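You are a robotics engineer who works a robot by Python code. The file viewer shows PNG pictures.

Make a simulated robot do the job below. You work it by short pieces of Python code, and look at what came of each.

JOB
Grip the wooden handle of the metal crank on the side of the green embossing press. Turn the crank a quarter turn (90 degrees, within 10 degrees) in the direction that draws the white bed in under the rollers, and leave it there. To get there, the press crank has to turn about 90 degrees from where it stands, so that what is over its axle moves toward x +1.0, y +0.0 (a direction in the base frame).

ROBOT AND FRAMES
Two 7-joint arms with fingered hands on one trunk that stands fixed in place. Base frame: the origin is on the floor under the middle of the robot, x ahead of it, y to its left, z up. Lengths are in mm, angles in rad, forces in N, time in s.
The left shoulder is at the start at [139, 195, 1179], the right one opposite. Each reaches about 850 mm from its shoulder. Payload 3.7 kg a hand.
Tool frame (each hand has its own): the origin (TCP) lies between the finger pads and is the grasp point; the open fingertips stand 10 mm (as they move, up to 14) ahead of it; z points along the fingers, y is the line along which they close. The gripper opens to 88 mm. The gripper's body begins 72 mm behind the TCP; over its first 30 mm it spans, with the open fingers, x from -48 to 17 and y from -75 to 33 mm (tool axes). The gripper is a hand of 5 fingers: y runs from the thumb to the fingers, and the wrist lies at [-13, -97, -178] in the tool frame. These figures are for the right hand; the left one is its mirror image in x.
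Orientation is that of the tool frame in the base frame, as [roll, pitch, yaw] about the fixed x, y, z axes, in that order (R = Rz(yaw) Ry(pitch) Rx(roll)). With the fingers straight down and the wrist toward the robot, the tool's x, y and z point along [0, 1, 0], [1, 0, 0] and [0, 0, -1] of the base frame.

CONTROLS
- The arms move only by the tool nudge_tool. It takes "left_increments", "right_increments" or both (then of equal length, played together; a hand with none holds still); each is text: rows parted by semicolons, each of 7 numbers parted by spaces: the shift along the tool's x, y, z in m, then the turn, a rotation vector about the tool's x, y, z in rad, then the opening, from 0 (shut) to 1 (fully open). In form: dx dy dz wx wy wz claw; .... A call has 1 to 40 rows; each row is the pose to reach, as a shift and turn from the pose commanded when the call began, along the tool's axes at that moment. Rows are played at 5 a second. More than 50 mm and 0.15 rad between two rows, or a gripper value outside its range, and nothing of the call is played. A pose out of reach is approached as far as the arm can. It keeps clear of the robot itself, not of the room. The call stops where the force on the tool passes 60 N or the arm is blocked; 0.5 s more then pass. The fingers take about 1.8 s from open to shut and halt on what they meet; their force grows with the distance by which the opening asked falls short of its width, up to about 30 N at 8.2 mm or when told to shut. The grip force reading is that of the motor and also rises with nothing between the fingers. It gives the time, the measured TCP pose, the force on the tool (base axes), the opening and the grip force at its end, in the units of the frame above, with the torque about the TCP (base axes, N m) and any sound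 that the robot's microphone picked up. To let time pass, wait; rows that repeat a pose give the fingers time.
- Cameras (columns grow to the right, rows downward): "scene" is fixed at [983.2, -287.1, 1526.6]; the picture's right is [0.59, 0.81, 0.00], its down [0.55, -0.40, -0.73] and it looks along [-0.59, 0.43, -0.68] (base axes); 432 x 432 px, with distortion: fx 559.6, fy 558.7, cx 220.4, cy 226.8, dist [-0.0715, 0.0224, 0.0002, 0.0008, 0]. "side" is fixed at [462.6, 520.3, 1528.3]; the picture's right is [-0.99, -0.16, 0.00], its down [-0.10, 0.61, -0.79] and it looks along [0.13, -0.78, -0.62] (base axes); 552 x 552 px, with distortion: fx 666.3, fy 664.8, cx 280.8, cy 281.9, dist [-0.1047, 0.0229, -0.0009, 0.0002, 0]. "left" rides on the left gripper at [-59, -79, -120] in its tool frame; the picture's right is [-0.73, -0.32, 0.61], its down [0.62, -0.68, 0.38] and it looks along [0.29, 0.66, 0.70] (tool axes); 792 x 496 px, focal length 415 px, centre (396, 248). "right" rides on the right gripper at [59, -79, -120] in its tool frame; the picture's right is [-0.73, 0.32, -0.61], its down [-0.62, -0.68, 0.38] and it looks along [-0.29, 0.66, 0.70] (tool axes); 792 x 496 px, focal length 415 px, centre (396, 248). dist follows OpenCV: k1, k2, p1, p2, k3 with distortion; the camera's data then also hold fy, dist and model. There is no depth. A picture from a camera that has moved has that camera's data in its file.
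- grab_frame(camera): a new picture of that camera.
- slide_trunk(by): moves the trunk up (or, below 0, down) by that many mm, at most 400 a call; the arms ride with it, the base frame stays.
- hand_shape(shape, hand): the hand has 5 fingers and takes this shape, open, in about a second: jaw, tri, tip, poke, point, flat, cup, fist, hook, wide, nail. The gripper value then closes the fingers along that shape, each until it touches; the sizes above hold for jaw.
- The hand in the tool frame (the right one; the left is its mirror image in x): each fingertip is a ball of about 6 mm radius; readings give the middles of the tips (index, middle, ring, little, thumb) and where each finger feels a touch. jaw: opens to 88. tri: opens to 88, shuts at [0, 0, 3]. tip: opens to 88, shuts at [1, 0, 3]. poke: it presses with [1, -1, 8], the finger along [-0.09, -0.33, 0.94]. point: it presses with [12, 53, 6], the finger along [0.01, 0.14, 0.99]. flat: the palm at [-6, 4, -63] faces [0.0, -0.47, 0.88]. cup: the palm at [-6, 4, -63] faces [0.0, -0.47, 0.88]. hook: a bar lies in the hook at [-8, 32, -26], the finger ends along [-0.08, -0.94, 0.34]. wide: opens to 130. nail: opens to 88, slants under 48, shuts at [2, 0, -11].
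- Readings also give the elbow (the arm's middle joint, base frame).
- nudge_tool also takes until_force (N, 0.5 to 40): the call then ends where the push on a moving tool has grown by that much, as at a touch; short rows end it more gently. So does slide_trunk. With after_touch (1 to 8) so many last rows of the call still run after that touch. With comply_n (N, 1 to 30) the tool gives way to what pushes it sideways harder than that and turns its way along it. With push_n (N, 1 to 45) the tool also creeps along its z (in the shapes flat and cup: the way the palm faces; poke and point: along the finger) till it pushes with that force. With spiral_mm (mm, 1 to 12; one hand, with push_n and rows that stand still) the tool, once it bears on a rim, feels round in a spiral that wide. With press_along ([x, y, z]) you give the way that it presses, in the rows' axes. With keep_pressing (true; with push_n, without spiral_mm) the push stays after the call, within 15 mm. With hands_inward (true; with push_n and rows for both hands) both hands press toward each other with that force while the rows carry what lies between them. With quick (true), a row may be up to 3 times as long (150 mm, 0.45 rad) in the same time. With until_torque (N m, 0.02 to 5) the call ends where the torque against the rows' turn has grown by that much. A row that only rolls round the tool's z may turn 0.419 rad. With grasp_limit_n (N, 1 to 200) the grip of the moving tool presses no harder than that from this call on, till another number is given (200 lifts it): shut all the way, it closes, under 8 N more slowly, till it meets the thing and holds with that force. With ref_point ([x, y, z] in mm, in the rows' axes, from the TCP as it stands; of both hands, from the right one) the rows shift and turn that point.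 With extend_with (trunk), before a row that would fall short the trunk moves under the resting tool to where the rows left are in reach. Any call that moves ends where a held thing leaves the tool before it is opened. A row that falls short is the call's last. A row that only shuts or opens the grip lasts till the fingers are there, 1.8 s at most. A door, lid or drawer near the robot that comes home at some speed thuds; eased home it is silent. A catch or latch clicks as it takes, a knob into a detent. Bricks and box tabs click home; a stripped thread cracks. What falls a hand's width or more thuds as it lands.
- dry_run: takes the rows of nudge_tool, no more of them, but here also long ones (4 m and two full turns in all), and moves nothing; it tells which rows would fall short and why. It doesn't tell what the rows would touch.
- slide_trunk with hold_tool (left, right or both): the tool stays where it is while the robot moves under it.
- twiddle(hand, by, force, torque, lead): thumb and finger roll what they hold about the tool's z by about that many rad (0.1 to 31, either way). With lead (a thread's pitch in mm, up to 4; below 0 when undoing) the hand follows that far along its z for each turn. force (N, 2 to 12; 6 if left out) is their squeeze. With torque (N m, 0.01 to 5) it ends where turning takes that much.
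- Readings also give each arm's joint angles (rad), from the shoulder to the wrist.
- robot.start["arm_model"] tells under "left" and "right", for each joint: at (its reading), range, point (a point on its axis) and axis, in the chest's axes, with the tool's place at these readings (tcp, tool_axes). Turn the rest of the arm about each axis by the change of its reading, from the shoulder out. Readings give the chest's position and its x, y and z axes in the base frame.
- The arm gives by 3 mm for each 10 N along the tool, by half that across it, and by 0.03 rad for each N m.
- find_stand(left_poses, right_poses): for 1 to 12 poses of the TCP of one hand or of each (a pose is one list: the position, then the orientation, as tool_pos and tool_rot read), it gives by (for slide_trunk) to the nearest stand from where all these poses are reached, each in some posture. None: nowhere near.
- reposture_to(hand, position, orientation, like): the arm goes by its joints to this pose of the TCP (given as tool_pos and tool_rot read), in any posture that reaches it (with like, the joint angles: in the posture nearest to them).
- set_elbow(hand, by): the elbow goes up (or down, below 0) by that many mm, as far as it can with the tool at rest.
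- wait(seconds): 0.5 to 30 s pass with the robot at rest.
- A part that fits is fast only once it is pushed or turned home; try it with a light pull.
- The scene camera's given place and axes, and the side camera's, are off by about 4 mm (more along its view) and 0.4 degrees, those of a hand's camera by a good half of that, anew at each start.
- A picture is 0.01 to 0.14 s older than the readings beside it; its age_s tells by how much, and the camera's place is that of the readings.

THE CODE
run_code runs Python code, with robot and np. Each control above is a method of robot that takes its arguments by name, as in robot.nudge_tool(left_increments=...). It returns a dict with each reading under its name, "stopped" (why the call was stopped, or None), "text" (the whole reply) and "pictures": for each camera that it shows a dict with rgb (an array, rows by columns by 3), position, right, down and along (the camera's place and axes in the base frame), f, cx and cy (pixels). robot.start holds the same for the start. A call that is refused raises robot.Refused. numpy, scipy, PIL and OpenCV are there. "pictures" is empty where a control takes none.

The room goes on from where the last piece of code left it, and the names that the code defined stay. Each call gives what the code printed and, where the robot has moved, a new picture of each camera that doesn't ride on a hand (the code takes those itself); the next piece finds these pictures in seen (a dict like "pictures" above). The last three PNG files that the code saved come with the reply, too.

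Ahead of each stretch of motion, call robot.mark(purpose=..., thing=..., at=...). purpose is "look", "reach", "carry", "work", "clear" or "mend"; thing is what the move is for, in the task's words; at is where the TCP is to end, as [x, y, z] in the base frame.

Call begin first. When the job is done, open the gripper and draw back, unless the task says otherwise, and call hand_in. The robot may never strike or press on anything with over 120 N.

Request:
begin()

```text
The code runs in /workdir/runs/start0.
clock: 0.0
left_tool_pos: [507.3, 233.0, 1132.7]
left_tool_rot: [3.141, 0.002, 1.569]
left_force: [0.4, -1.7, -0.8]
left_wrist_torque: [-0.01, 0.01, -0.03]
left_grip_width: 87.7
left_gripper_force: 0.0
left_shape: jaw
left_fingertips: [[-4.9, 48.6, 2.5], [9.1, 49.8, 3.8], [22.8, 50.1, -0.2], [36.8, 48.1, -15.9], [0.0, -49.7, 0.8]]
left_joint angles: [1.349, 0.939, -0.405, 2.339, 1.178, -2.009, 0.934]
left_elbow: [330.7, 455.0, 1101.0]
right_tool_pos: [557.6, -213.4, 1151.3]
right_tool_rot: [3.141, 0.001, 1.57]
right_force: [0.6, 0.5, -0.9]
right_wrist_torque: [0.02, -0.05, -0.01]
right_grip_width: 87.6
right_gripper_force: 0.0
right_shape: jaw
right_fingertips: [[5.5, 48.8, 2.1], [-8.9, 50.5, 2.5], [-22.9, 50.4, -0.1], [-35.7, 48.1, -16.1], [-0.1, -50.5, 0.9]]
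right_joint angles: [1.625, 0.934, -0.731, 2.154, -1.96, 1.869, -2.197]
right_elbow: [351.3, -452.0, 1148.8]
trunk travel left (down, up): [-200.0, 215.0]
chest position: [119.2, 1.6, 1185.9]
chest axes: [[0.954, -0.0002, -0.2998], [0.0002, 1.0, 0.0], [0.2998, -0.0001, 0.954]]
at 0 s; pictures: scene, side
```

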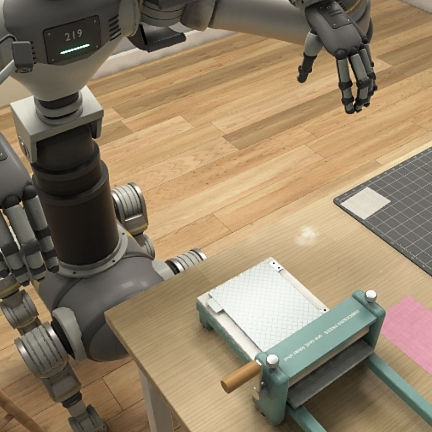

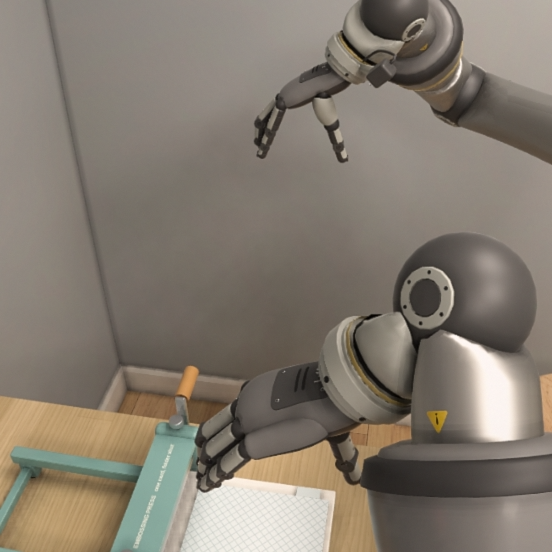

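```python
from PIL import Image
import cv2
print(robot.start.keys())
P={}
for c in ['scene','side','left','right']:
    r=robot.grab_frame(camera=c)
    P[c]=r['pictures'][c]
    print(c,{k:v for k,v in P[c].items() if k!='rgb'})
def crop(p,x0,y0,x1,y1,s,name):
    im=Image.fromarray(p['rgb']).crop((x0,y0,x1,y1)).resize(((x1-x0)*s,(y1-y0)*s),Image.BICUBIC); im.save(name)
crop(P['scene'],190,270,390,432,5,'a.png')
crop(P['side'],120,340,260,480,7,'b.png')
Image.fromarray(P['right']['rgb']).save('c.png')
print(robot.start['arm_model'])
```

```text
dict_keys(['stopped', 'text', 'clock', 'left_tool_pos', 'left_tool_rot', 'left_force', 'left_wrist_torque', 'left_grip_width', 'left_gripper_force', 'left_shape', 'left_fingertips', 'left_joint angles', 'left_elbow', 'right_tool_pos', 'right_tool_rot', 'right_force', 'right_wrist_torque', 'right_grip_width', 'right_gripper_force', 'right_shape', 'right_fingertips', 'right_joint angles', 'right_elbow', 'trunk travel left (down, up)', 'chest position', 'chest axes', 'pictures', 'arm_model'])
scene {'position': array([ 983.2, -287.1, 1526.6]), 'right': array([0.5907, 0.8069, 0.    ]), 'down': array([ 0.5499, -0.4025, -0.7319]), 'along': array([-0.5905,  0.4323, -0.6815]), 'f': 559.6, 'cx': 220.4, 'cy': 226.8, 'fy': 558.7, 'dist': array([-0.0715,  0.0224,  0.0002,  0.0008,  0.    ]), 'model': 'radial', 'age_s': 0.085}
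side {'position': array([ 462.6,  520.3, 1528.3]), 'right': array([-0.9868, -0.1622,  0.    ]), 'down': array([-0.1001,  0.6094, -0.7865]), 'along': array([ 0.1275, -0.7761, -0.6176]), 'f': 666.3, 'cx': 280.8, 'cy': 281.9, 'fy': 664.8, 'dist': array([-0.1047,  0.0229, -0.0009,  0.0002,  0.    ]), 'model': 'radial', 'age_s': 0.085}
left {'position': array([ 428.8,  176.3, 1254.3]), 'right': array([-0.3247, -0.7254, -0.607 ]), 'down': array([-0.6802,  0.625 , -0.383 ]), 'along': array([ 0.6571,  0.2885, -0.6964]), 'f': 414.9, 'cx': 396.0, 'cy': 248.0, 'age_s': 0.018}
right {'position': array([ 479.9, -155. , 1271.7]), 'right': array([ 0.323 , -0.726 ,  0.6072]), 'down': array([-0.681 , -0.6238, -0.3836]), 'along': array([ 0.6572, -0.2895, -0.6958]), 'f': 414.9, 'cx': 396.0, 'cy': 248.0, 'age_s': 0.02}
{'left': {'at': [1.34966, 0.93881, -0.40422, 2.33874, 1.17845, -2.00957, 0.93375], 'range': [[-1.15192, 2.96706], [-0.40143, 2.56563], [-2.56563, 2.56563], [0.03491, 2.51327], [-2.86234, 2.86234], [-2.00713, 2.00713], [-3.00197, 3.00197]], 'point': [[20.0, 125.0, 0.0], [20.0, 195.0, 0.0], [77.5, 275.6, -12.9], [227.1, 456.6, -18.3], [247.0, 397.6, 63.5], [240.3, 245.6, 206.6], [285.0, 245.6, 174.7]], 'axis': [[0.0, -1.0, 0.0], [0.2194, 0.0, 0.9756], [-0.5763, -0.8069, 0.1296], [0.6375, -0.5431, -0.5465], [0.0325, 0.7276, -0.6852], [-0.4676, -0.5949, -0.6538], [-0.8135, 0.0001, 0.5816]], 'slides': [False, False, False, False, False, False, False], 'tcp': [386.0, 233.0, 66.0], 'tool_axes': [[0.0001, 1.0, -0.0001], [0.9541, 0.0, 0.2996], [0.2996, -0.0001, -0.9541]]}, 'right': {'at': [1.6242, 0.93427, -0.73182, 2.15443, -1.96018, 1.86855, -2.19702], 'range': [[-1.15192, 2.96706], [-0.40143, 2.56563], [-2.56563, 2.56563], [0.03491, 2.51327], [-2.86234, 2.86234], [-2.00713, 2.00713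], [-3.00197, 3.00197]], 'point': [[20.0, -125.0, 0.0], [20.0, -195.0, 0.0], [79.3, -275.3, 3.2], [232.4, -450.7, 33.7], [264.1, -388.2, 108.8], [282.4, -226.3, 239.7], [327.1, -226.3, 207.7]], 'axis': [[0.0, -1.0, 0.0], [0.0534, 0.0, -0.9986], [0.5935, -0.8042, 0.0317], [-0.6331, -0.4421, 0.6354], [0.0876, 0.7746, 0.6263], [-0.4713, 0.5861, -0.6591], [0.8134, -0.0002, -0.5818]], 'slides': [False, False, False, False, False, False, False], 'tcp': [428.1, -213.8, 99.0], 'tool_axes': [[0.0002, 1.0, 0.0], [0.9541, -0.0002, 0.2995], [0.2995, -0.0001, -0.9541]]}}
at 0 s; pictures: a.png, b.png, c.png
```

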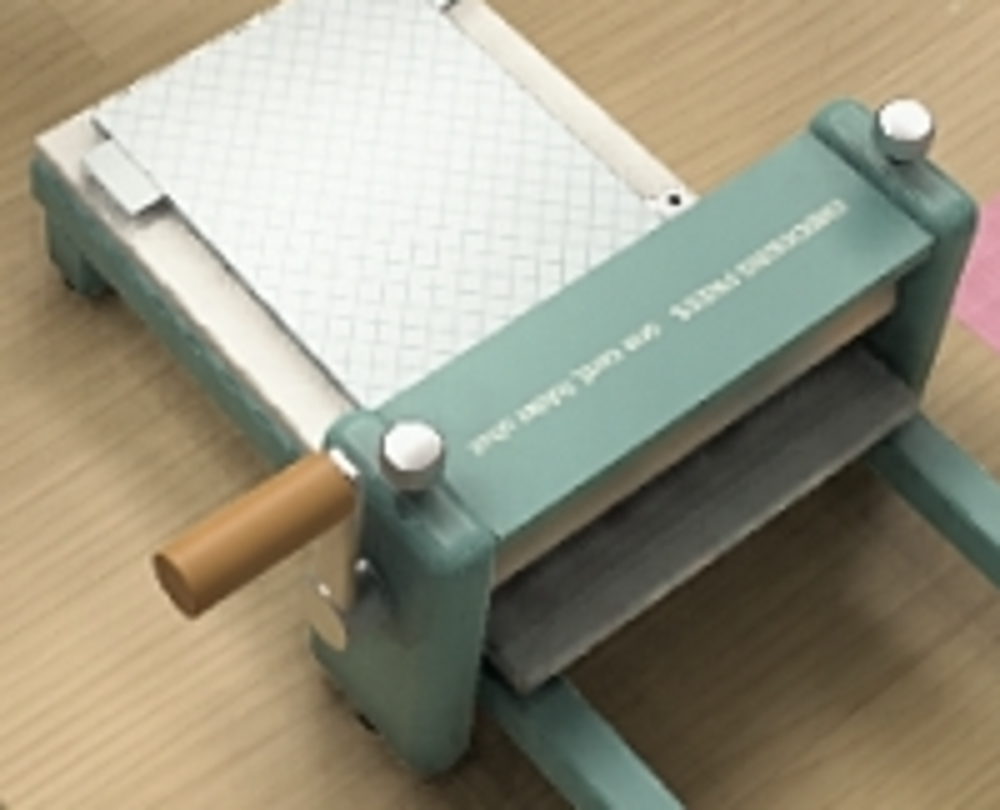

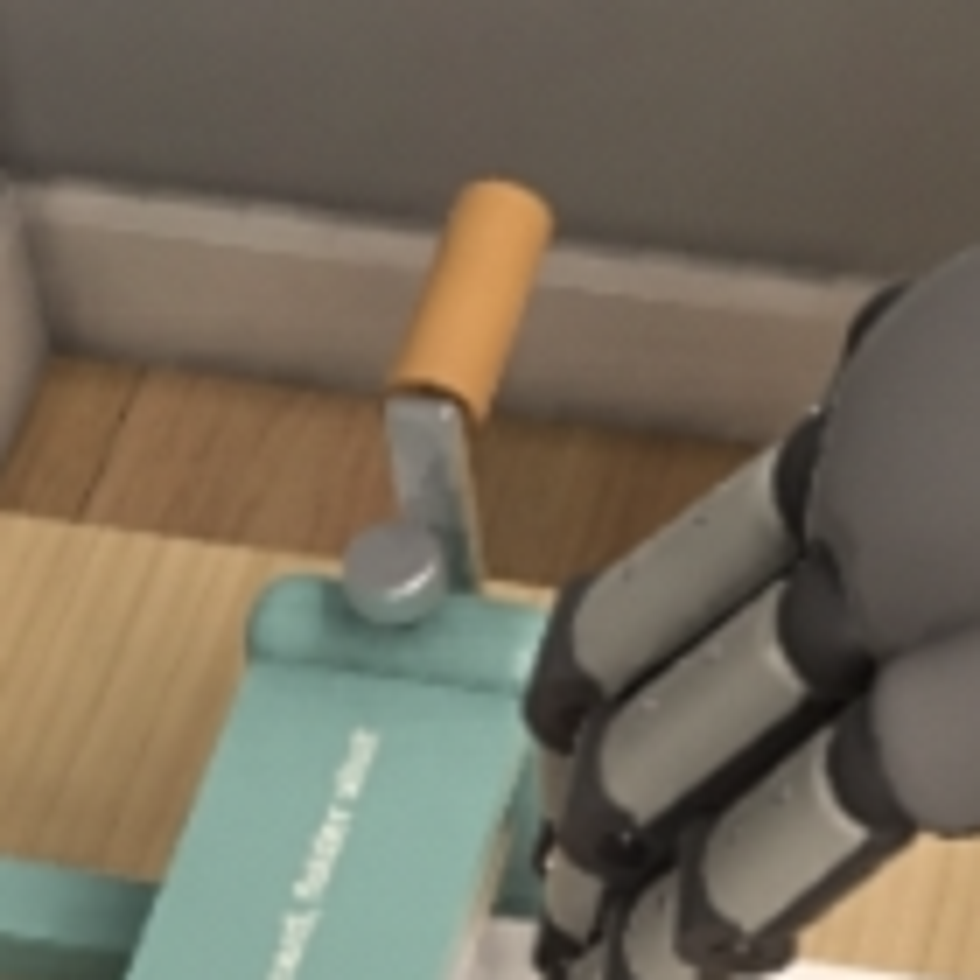

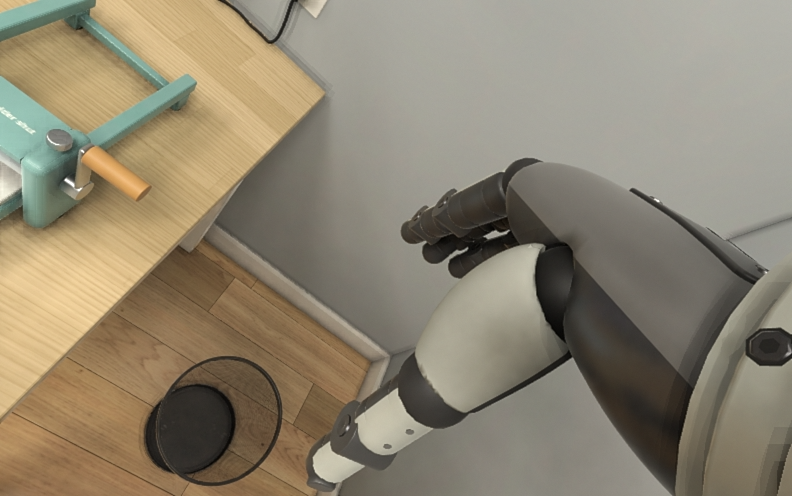

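```python
crop(P['right'],10,110,170,240,7,'a.png')
Image.fromarray(P['left']['rgb']).save('b.png')
crop(P['scene'],212,350,292,430,12,'c.png')
```

```text
at 0 s; pictures: a.png, b.png, c.png
```

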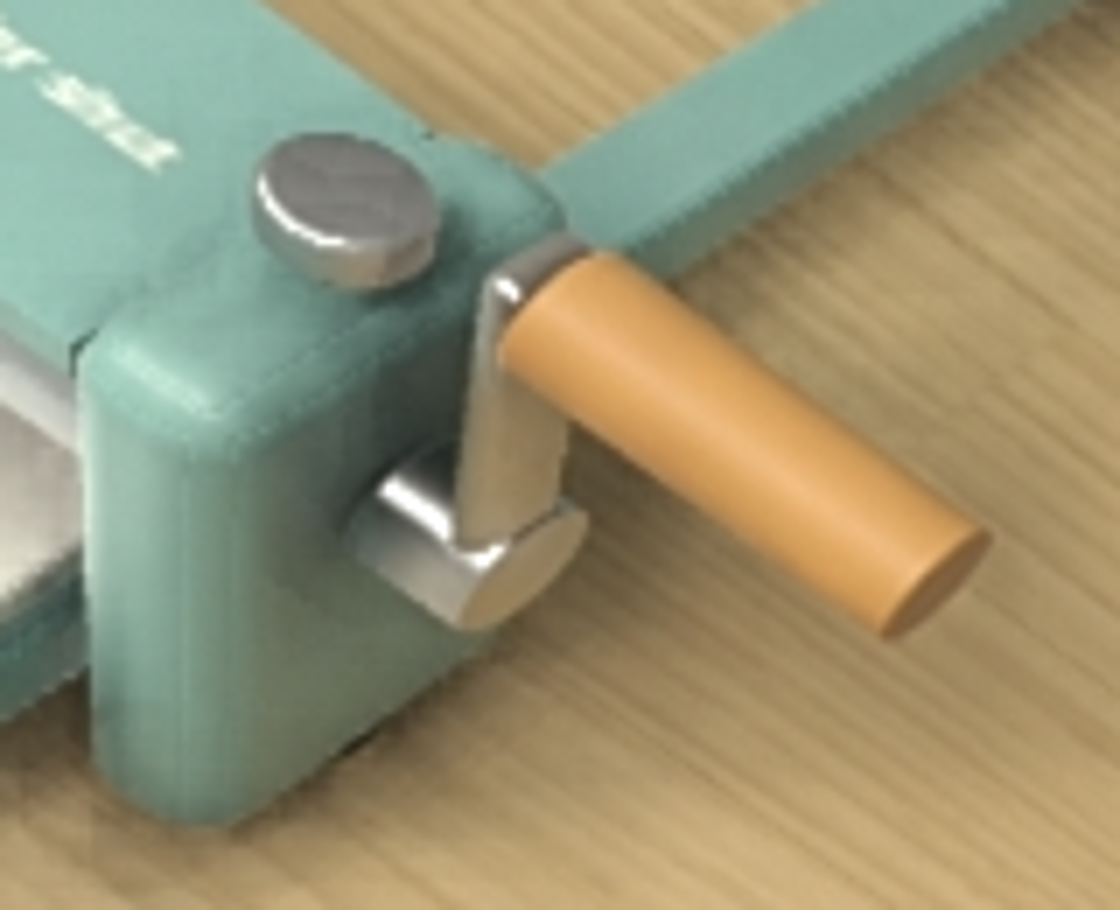

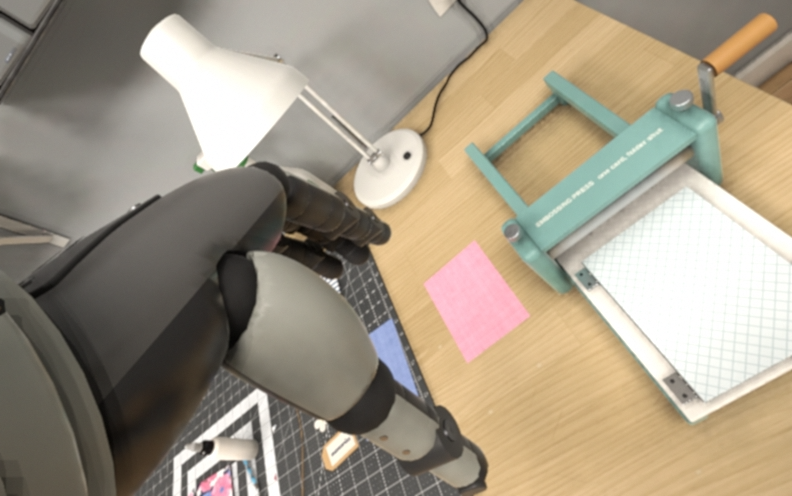

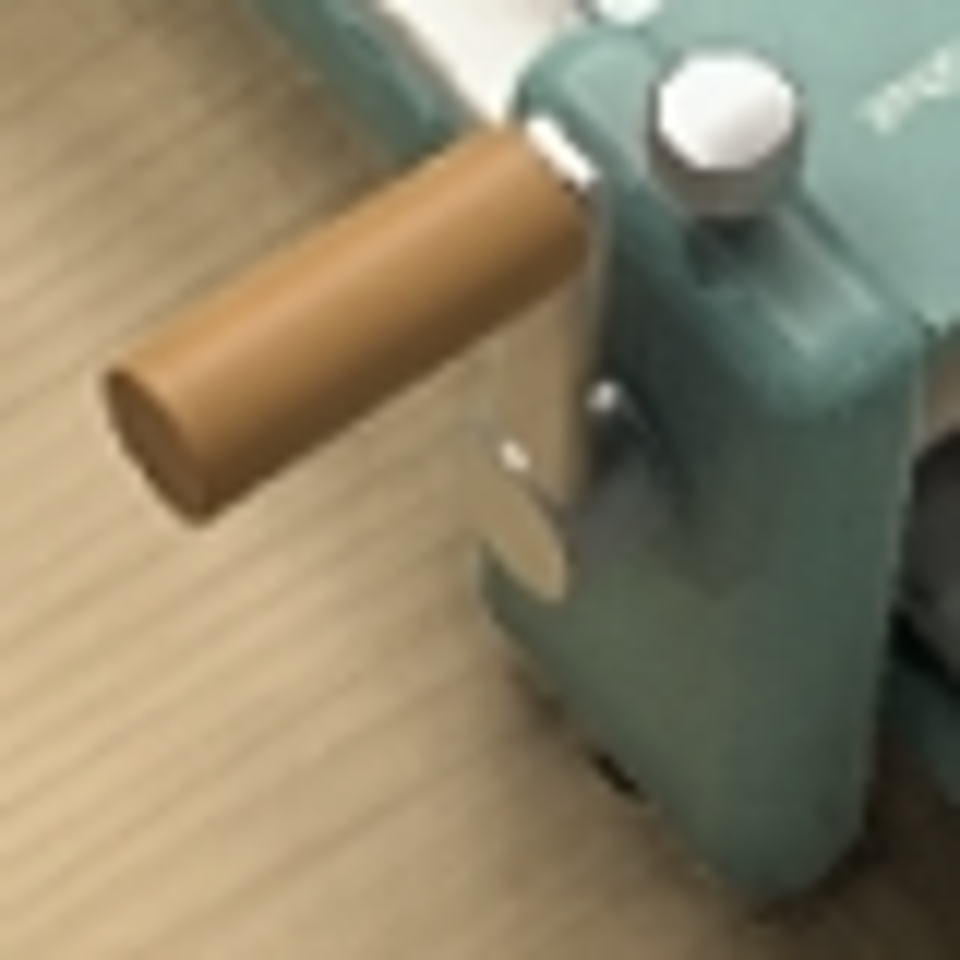

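```python
from scipy.optimize import least_squares
from scipy.spatial.transform import Rotation as Rot
np.set_printoptions(precision=3,suppress=True)
def proj(p,X):
    X=np.atleast_2d(X)-p['position']
    z=X@p['along']; x=X@p['right']/z; y=X@p['down']/z
    if 'dist' in p:
        k1,k2,p1,p2,k3=p['dist']; r2=x*x+y*y; d=1+k1*r2+k2*r2**2+k3*r2**3
        x,y=x*d+2*p1*x*y+p2*(r2+2*x*x), y*d+p1*(r2+2*y*y)+2*p2*x*y
    return np.c_[p['cx']+p['f']*x,p['cy']+p.get('fy',p['f'])*y]
def tri(obs,x0=(600,-150,950)):
    f=lambda X: np.concatenate([proj(p,X)[0]-np.array(uv) for p,uv in obs])
    s=least_squares(f,np.array(x0,float)); return s.x,s.fun
S,D,L,Rr=P['scene'],P['side'],P['left'],P['right']
print('hend',tri([(S,(225.1,387.1)),(Rr,(143.9,193.6))]))
print('hend',tri([(S,(225.1,387.1)),(Rr,(143.9,193.6)),(D,(192.1,370.5))]))
print('hub',tri([(S,(255.3,394.75)),(Rr,(85,191.1))]))
print('knob',tri([(S,(272.4,359.2)),(Rr,(59.3,137.1)),(D,(176.1,421.1)),(L,(681,98))]))
print('knob',tri([(S,(272.4,359.2)),(Rr,(59.3,137.1))]))
print('knob2',tri([(S,(371,294.4)),(L,(512,230))]))
crop(L,650,0,792,142,7,'a.png')
crop(L,440,40,792,440,3,'b.png')
```

```text
hend (array([683.124, -66.714, 899.214]), array([-4.205,  2.731, -1.724, -2.757]))
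hend (array([681.689, -66.86 , 898.655]), array([-4.972,  2.211, -2.867, -1.386, -3.289, -1.001]))
hub (array([685.173, -15.906, 831.045]), array([-3.857,  2.813, -1.53 , -2.58 ]))
knob (array([683.037,  11.971, 888.456]), array([-3.871,  3.854, -3.302, -1.699, -4.489, -0.995,  1.689, -0.17 ]))
knob (array([683.584,  10.882, 890.677]), array([-4.139,  3.615, -1.408, -2.622]))
knob2 (array([683.268, 202.714, 893.597]), array([-2.612,  0.969, -1.899,  0.05 ]))
at 0 s; pictures: a.png, b.png
```

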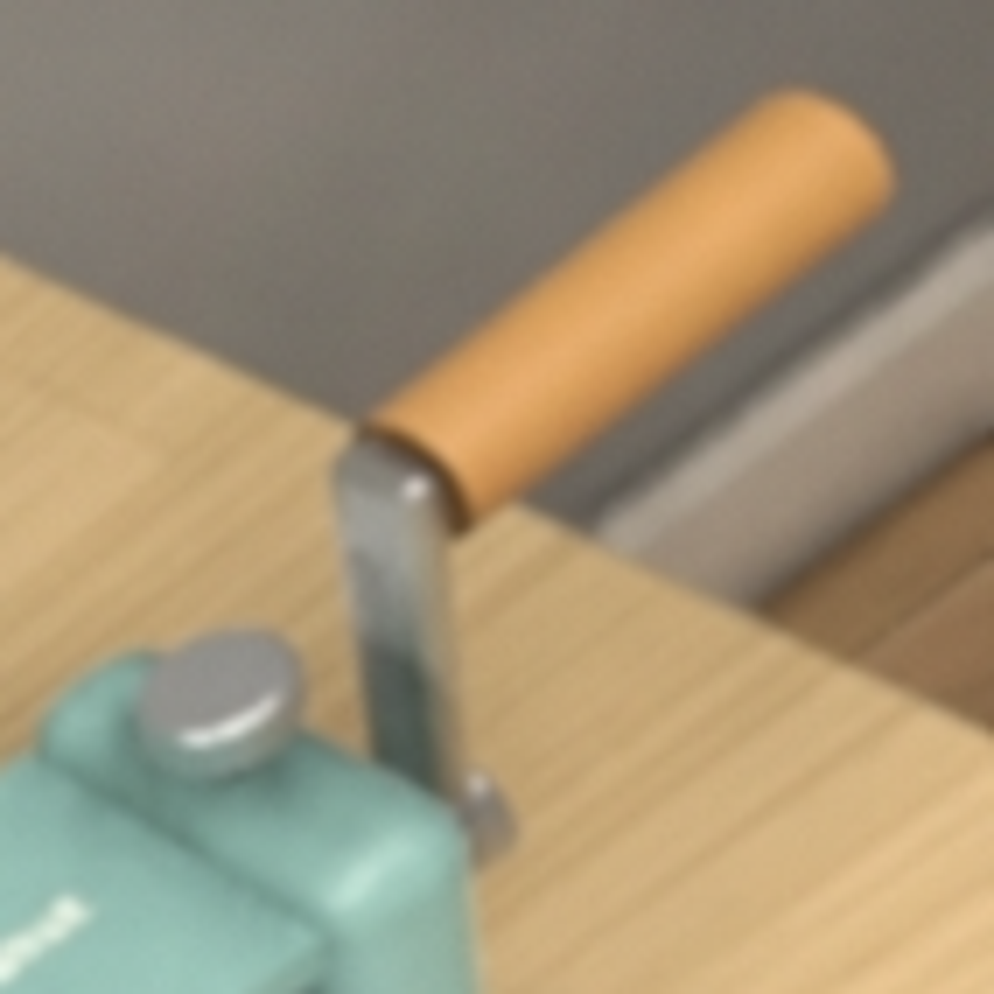

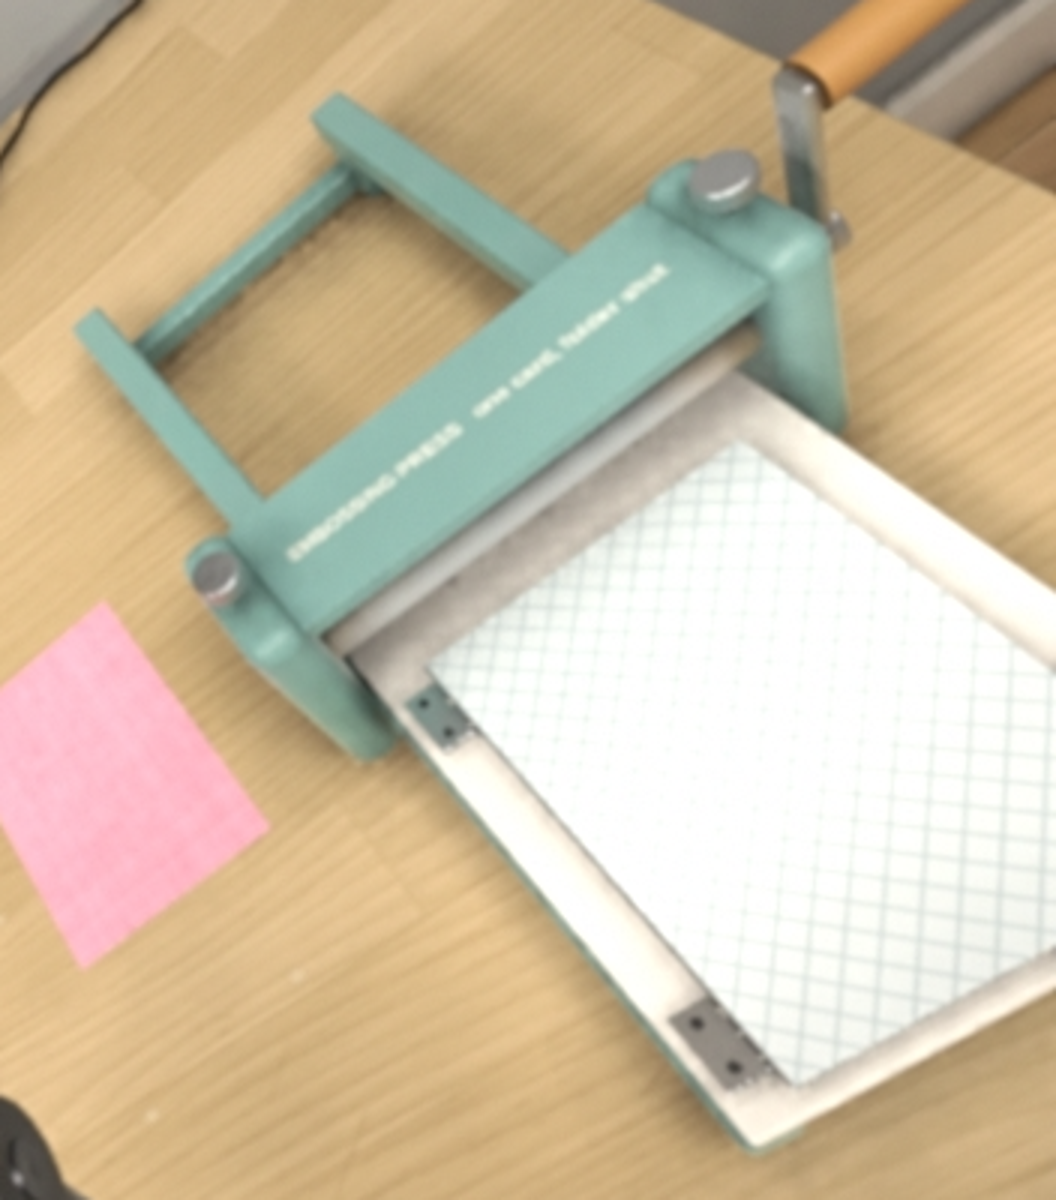

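```python
crop(S,180,240,432,432,5,'a.png')
crop(D,0,350,360,552,4,'b.png')
crop(Rr,0,0,340,260,4,'c.png')
```

```text
at 0 s; pictures: a.png, b.png, c.png
```

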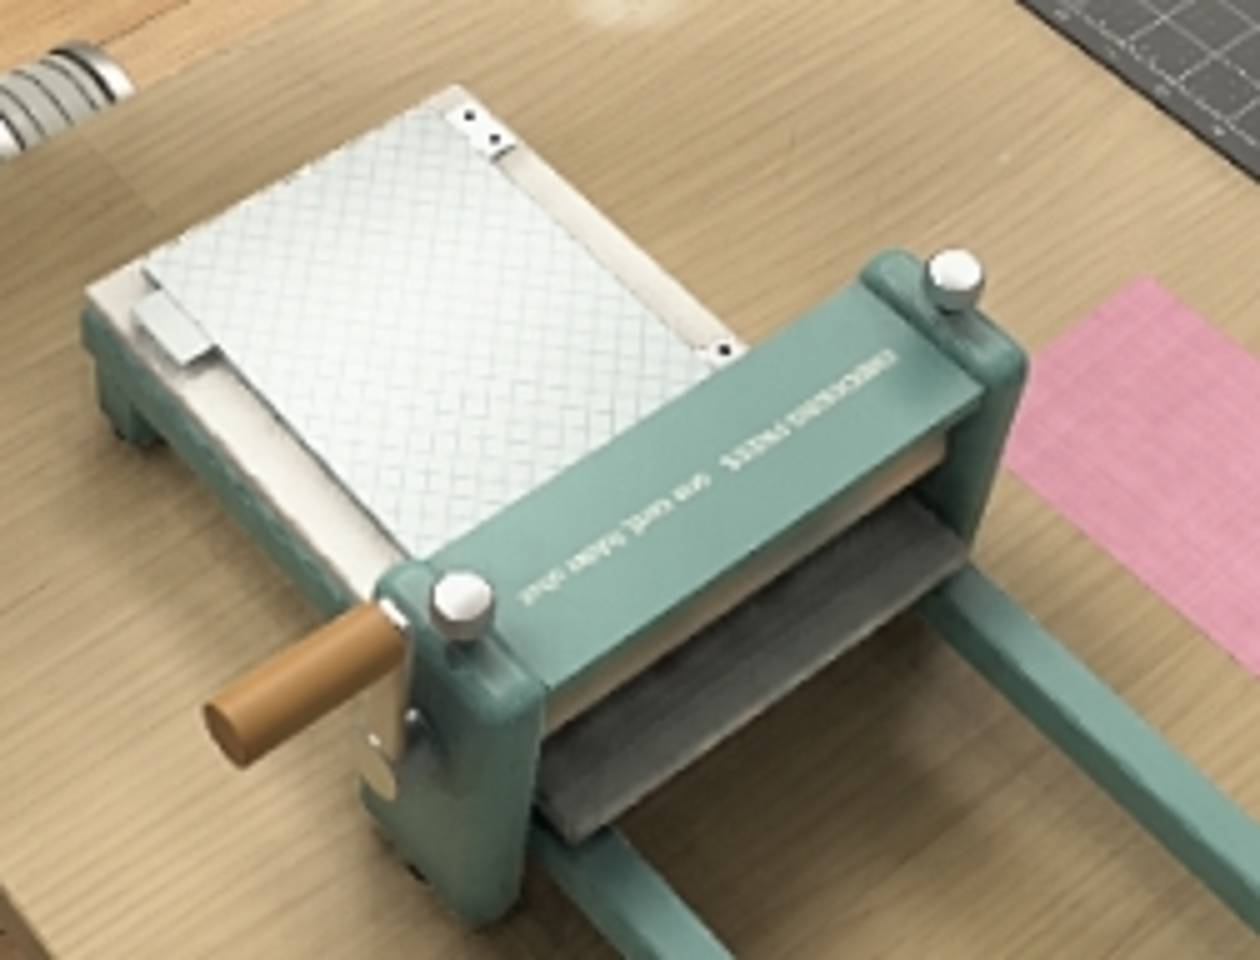

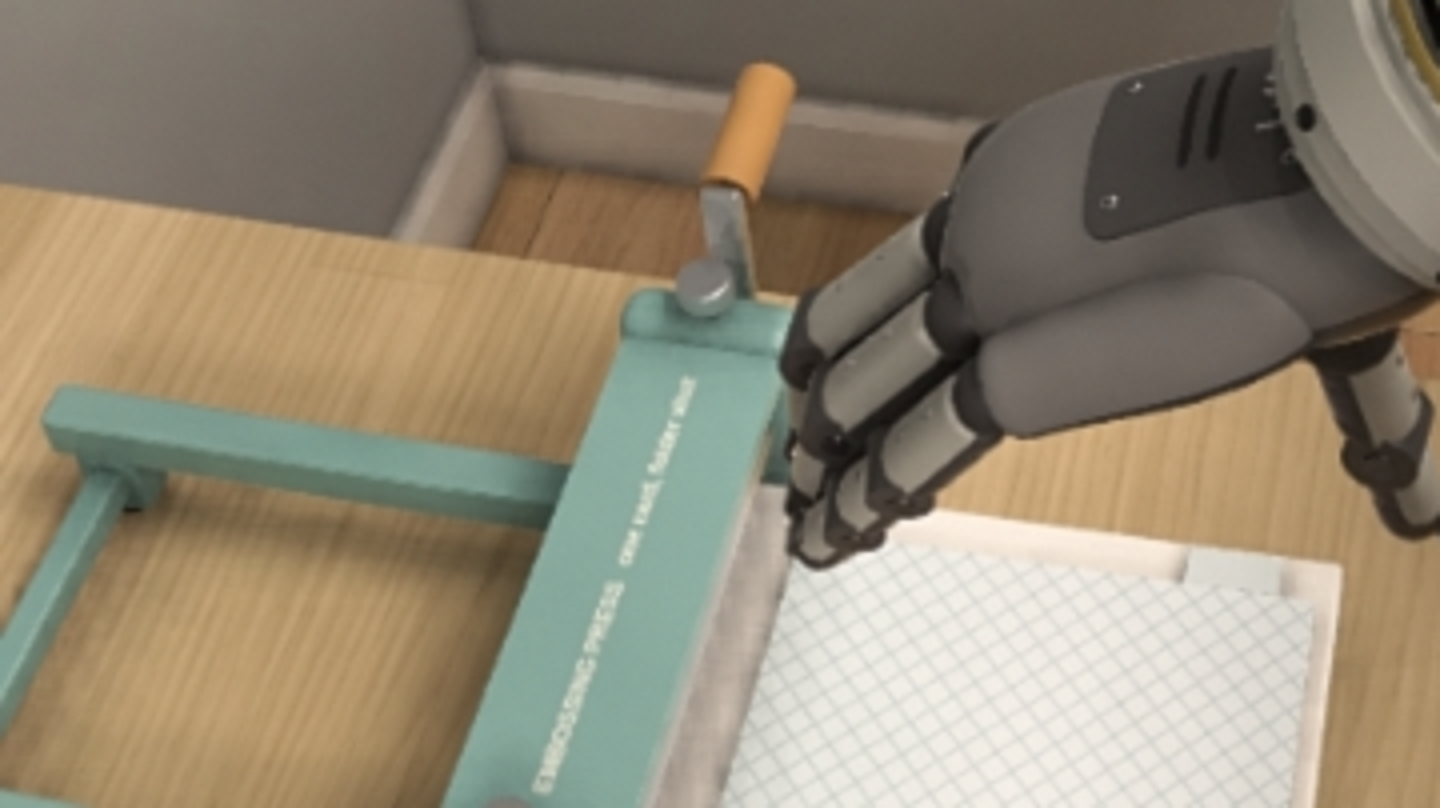

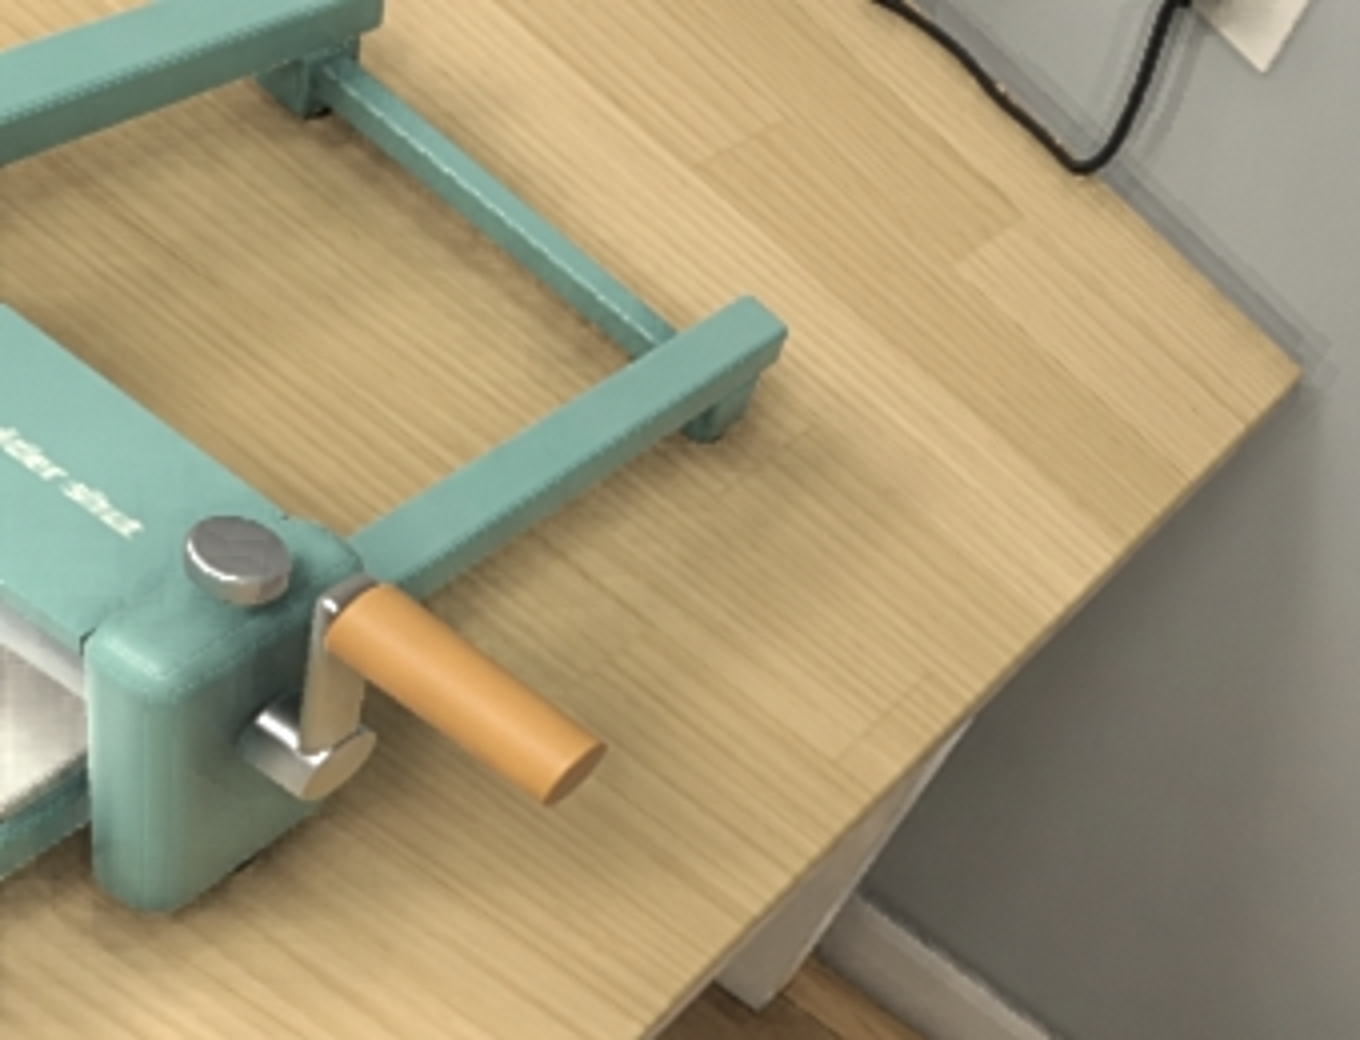

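```python
cams={'S':S,'D':D,'L':L,'R':Rr}
pts={
'hend':{'S':(225.1,387.1),'R':(143.9,193.6)},
'hub':{'S':(255.3,394.75),'R':(85,191.1)},
'knob1':{'S':(272.4,359.2),'R':(59.3,137.1),'D':(176.1,421.1),'L':(681.7,98.6)},
'knob2':{'S':(371,294.4),'L':(511.3,231.7)},
'sA':{'S':(273.8,263.2),'L':(685,395.7)},
'sB':{'S':(279,267.8),'L':(672.3,381)},
'sC':{'S':(324.8,310),'L':(589.3,284)},
'bedL':{'S':(271.4,256.8),'L':(692.3,422.7)},
'bedR':{'S':(197,298),'D':(335.2,491.2)},
'pink':{'S':(409.2,294.8),'L':(467.7,363.3)},
't':{'S':(284.6,359.6),'R':(33.7,132),'D':(172,445),'L':(660.7,130)},
'E':{'S':(358,311),'D':(135.7,547.5),'L':(537.3,225)},
'railo':{'R':(196.7,82.5),'D':(15.5,446.2),'L':(552.7,70.3)},
'raili':{'R':(187,73.7),'D':(10.5,455),'L':(544.3,79)},
'tp1':{'R':(20.5,160),'L':(696,134),'S':(265,352)},
'tp2':{'R':(71.2,129.5),'S':(289.6,377.6),'D':(155.7,434.5),'L':(656,107.7)},
}
def adj(p,d):
    q=dict(p); M=Rot.from_rotvec(d[3:]).as_matrix()
    q['position']=p['position']+d[:3]
    for k in ['right','down','along']: q[k]=M@p[k]
    return q
names=list(pts); ck=list(cams)
sig={'S':(3,0.005),'D':(3,0.005),'L':(1.7,0.003),'R':(1.7,0.003)}
X0=np.concatenate([np.zeros(24)]+[tri([(cams[c],uv) for c,uv in pts[n].items()])[0] for n in names])
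def res(x):
    cs={c:adj(cams[c],x[6*i:6*i+6]) for i,c in enumerate(ck)}
    r=[]
    for i,c in enumerate(ck): r+=list(x[6*i:6*i+3]/sig[c][0])+list(x[6*i+3:6*i+6]/sig[c][1])
    for j,n in enumerate(names):
        for c,uv in pts[n].items(): r+=list((proj(cs[c],x[24+3*j:27+3*j])[0]-uv)/0.5)
    return np.array(r)
s=least_squares(res,X0,x_scale='jac',loss='soft_l1')
cs={c:adj(cams[c],s.x[6*i:6*i+6]) for i,c in enumerate(ck)}
for i,c in enumerate(ck): print(c,s.x[6*i:6*i+3],np.degrees(s.x[6*i+3:6*i+6]))
W={n:s.x[24+3*j:27+3*j] for j,n in enumerate(names)}
for n in names: print(n,W[n].round(1),[np.round(proj(cs[c],W[n])[0]-uv,1).tolist() for c,uv in pts[n].items()])
```

```text
S [-0.114 -0.482 -1.795] [-0.378 -0.054  0.307]
D [1.792 2.389 2.405] [ 0.002 -0.19   0.003]
L [ 0.651 -1.892 -0.784] [-0.01   0.099 -0.041]
R [-1.368  0.932  0.646] [ 0.081 -0.075  0.068]
hend [682.9 -66.8 896.7] [[-0.0, 0.0], [-0.0, -0.0]]
hub [684.6 -15.8 828.6] [[0.2, -0.1], [0.1, 0.1]]
knob1 [682.5  11.5 888.5] [[-0.0, 0.2], [-0.4, 0.5], [-0.1, -0.7], [-0.5, -0.1]]
knob2 [682.8 200.7 889.3] [[0.3, -0.1], [0.2, -0.0]]
sA [495.3 176.3 810.2] [[0.0, -0.0], [0.0, -0.0]]
sB [509.3 176.4 810.6] [[0.1, -0.0], [0.0, -0.0]]
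sC [623.9 176.2 810.8] [[0.2, -0.0], [0.1, -0.0]]
bedL [476.9 186.  804.8] [[-0.2, 0.0], [-0.1, 0.0]]
bedR [478.5  25.9 806.3] [[0.1, 0.1], [0.1, -0.0]]
pink [657.9 361.7 749. ] [[-0.6, 0.2], [-0.4, 0.0]]
t [683.4  34.6 868. ] [[0.2, 0.2], [-0.3, 0.0], [-0.1, 0.3], [0.2, -0.6]]
E [683.2 176.8 868.9] [[-0.1, -0.3], [-0.4, 0.2], [0.3, -0.1]]
railo [920.8  22.9 797.6] [[0.2, -0.4], [-0.0, -0.1], [0.4, 0.5]]
raili [920.6  38.5 797.5] [[-0.0, 0.0], [0.0, 0.1], [-0.0, -0.1]]
tp1 [656.9  21.3 866.7] [[0.1, -0.4], [0.3, 0.2], [0.1, 0.0]]
tp2 [707.8  21.2 867.5] [[0.3, -0.0], [-0.6, -0.1], [0.6, -0.0], [-1.1, 0.1]]
at 0 s; pictures: none, as the robot has not moved
```

```python
from PIL import ImageDraw
def overlay(p,box,s,circles,name,pts_=()):
    x0,y0,x1,y1=box
    im=Image.fromarray(p['rgb']).crop(box).resize(((x1-x0)*s,(y1-y0)*s),Image.BICUBIC); d=ImageDraw.Draw(im)
    t=np.linspace(0,2*np.pi,60)
    for c,r in circles:
        uv=(proj(p,np.array(c)+r*np.c_[np.cos(t),0*t,np.sin(t)])-[x0,y0])*s
        d.line([tuple(u) for u in uv],fill=(255,0,0),width=1)
    for q in pts_:
        u=(proj(p,np.array(q,float))[0]-[x0,y0])*s; d.ellipse([u[0]-3,u[1]-3,u[0]+3,u[1]+3],outline=(0,0,255))
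    im.save(name)
C=[((682.9,-66.8,896.7),10),((682.9,-14.5,896.7),10),((683,-15.8,828.6),11),((683,2,828.6),11)]
overlay(cs['R'],(40,120,170,220),8,C,'a.png')
overlay(cs['S'],(212,350,292,430),12,C,'b.png')
overlay(cs['L'],(650,0,792,142),7,C,'c.png')
def Rof(rpy): return Rot.from_euler('xyz',rpy).as_matrix()
Rdown=np.array([[0,1,0],[1,0,0],[0,0,-1.]]).T
def Rt(deg): return Rot.from_rotvec([0,np.radians(deg),0]).as_matrix()@Rdown
def rows(p0,R0,poses):
    out=[]
    for p,R,c in poses:
        d=R0.T@(np.array(p)-p0)/1000; w=Rot.from_matrix(R0.T@R).as_rotvec()
        out.append(' '.join('%.5f'%v for v in [*d,*w,c]))
    return '; '.join(out)
st=robot.start
p0=np.array(st['right_tool_pos']);R0=Rof(st['right_tool_rot'])
ax=np.array([683,-42,828.6]);rad=68.2
def arc(a): return ax+rad*np.array([np.sin(np.radians(a)),0,np.cos(np.radians(a))])
for t0,t1 in [(0,0),(-20,-20),(-30,10),(-45,20),(-60,30)]:
    ps=[(arc(0)-70*Rt(t0)[:,2],Rt(t0),.6)]+[(arc(a),Rt(t0+(t1-t0)*a/90),.2) for a in range(0,91,15)]
    print(t0,t1,robot.dry_run(right_increments=rows(p0,R0,ps))['text'])
```

```text
0 0 every row is in reach
right fingertips at the last pose, as now bent (base frame): [[800.0, -37.0, 827.0], [801.0, -51.0, 826.0], [801.0, -65.0, 829.0], [799.0, -78.0, 845.0], [701.0, -42.0, 828.0]]
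-20 -20 every row is in reach
right fingertips at the last pose, as now bent (base frame): [[798.0, -37.0, 844.0], [799.0, -51.0, 843.0], [798.0, -65.0, 846.0], [791.0, -78.0, 860.0], [705.0, -42.0, 811.0]]
-30 10 every row is in reach
right fingertips at the last pose, as now bent (base frame): [[799.0, -37.0, 818.0], [800.0, -51.0, 817.0], [800.0, -65.0, 820.0], [801.0, -78.0, 836.0], [702.0, -42.0, 836.0]]
-45 20 right hand would fall short: row 1, 2, 3 (row 1: joint 3, 5 at its end (1 is at the shoulder); short by 58.0 mm and 0.157 rad; another posture of the arm reaches the last pose; with extend_with the robot looks for a place from which the rows are in reach)
right fingertips at the last pose, as now bent (base frame): [[797.0, -37.0, 810.0], [797.0, -51.0, 809.0], [798.0, -65.0, 812.0], [802.0, -78.0, 827.0], [704.0, -42.0, 845.0]]
-60 30 right hand would fall short: row 1, 2, 3, 4 (row 1: joint 3, 5 at its end (1 is at the shoulder); short by 125.0 mm and 0.454 rad; the last pose is in reach with the trunk moved by -100.0 mm; with extend_with the robot looks for a place from which the rows are in reach)
right fingertips at the last pose, as now bent (base frame): [[793.0, -37.0, 802.0], [793.0, -51.0, 801.0], [795.0, -65.0, 804.0], [801.0, -78.0, 818.0], [707.0, -42.0, 853.0]]
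at 0 s; pictures: scene, side, a.png, b.png, c.png
```

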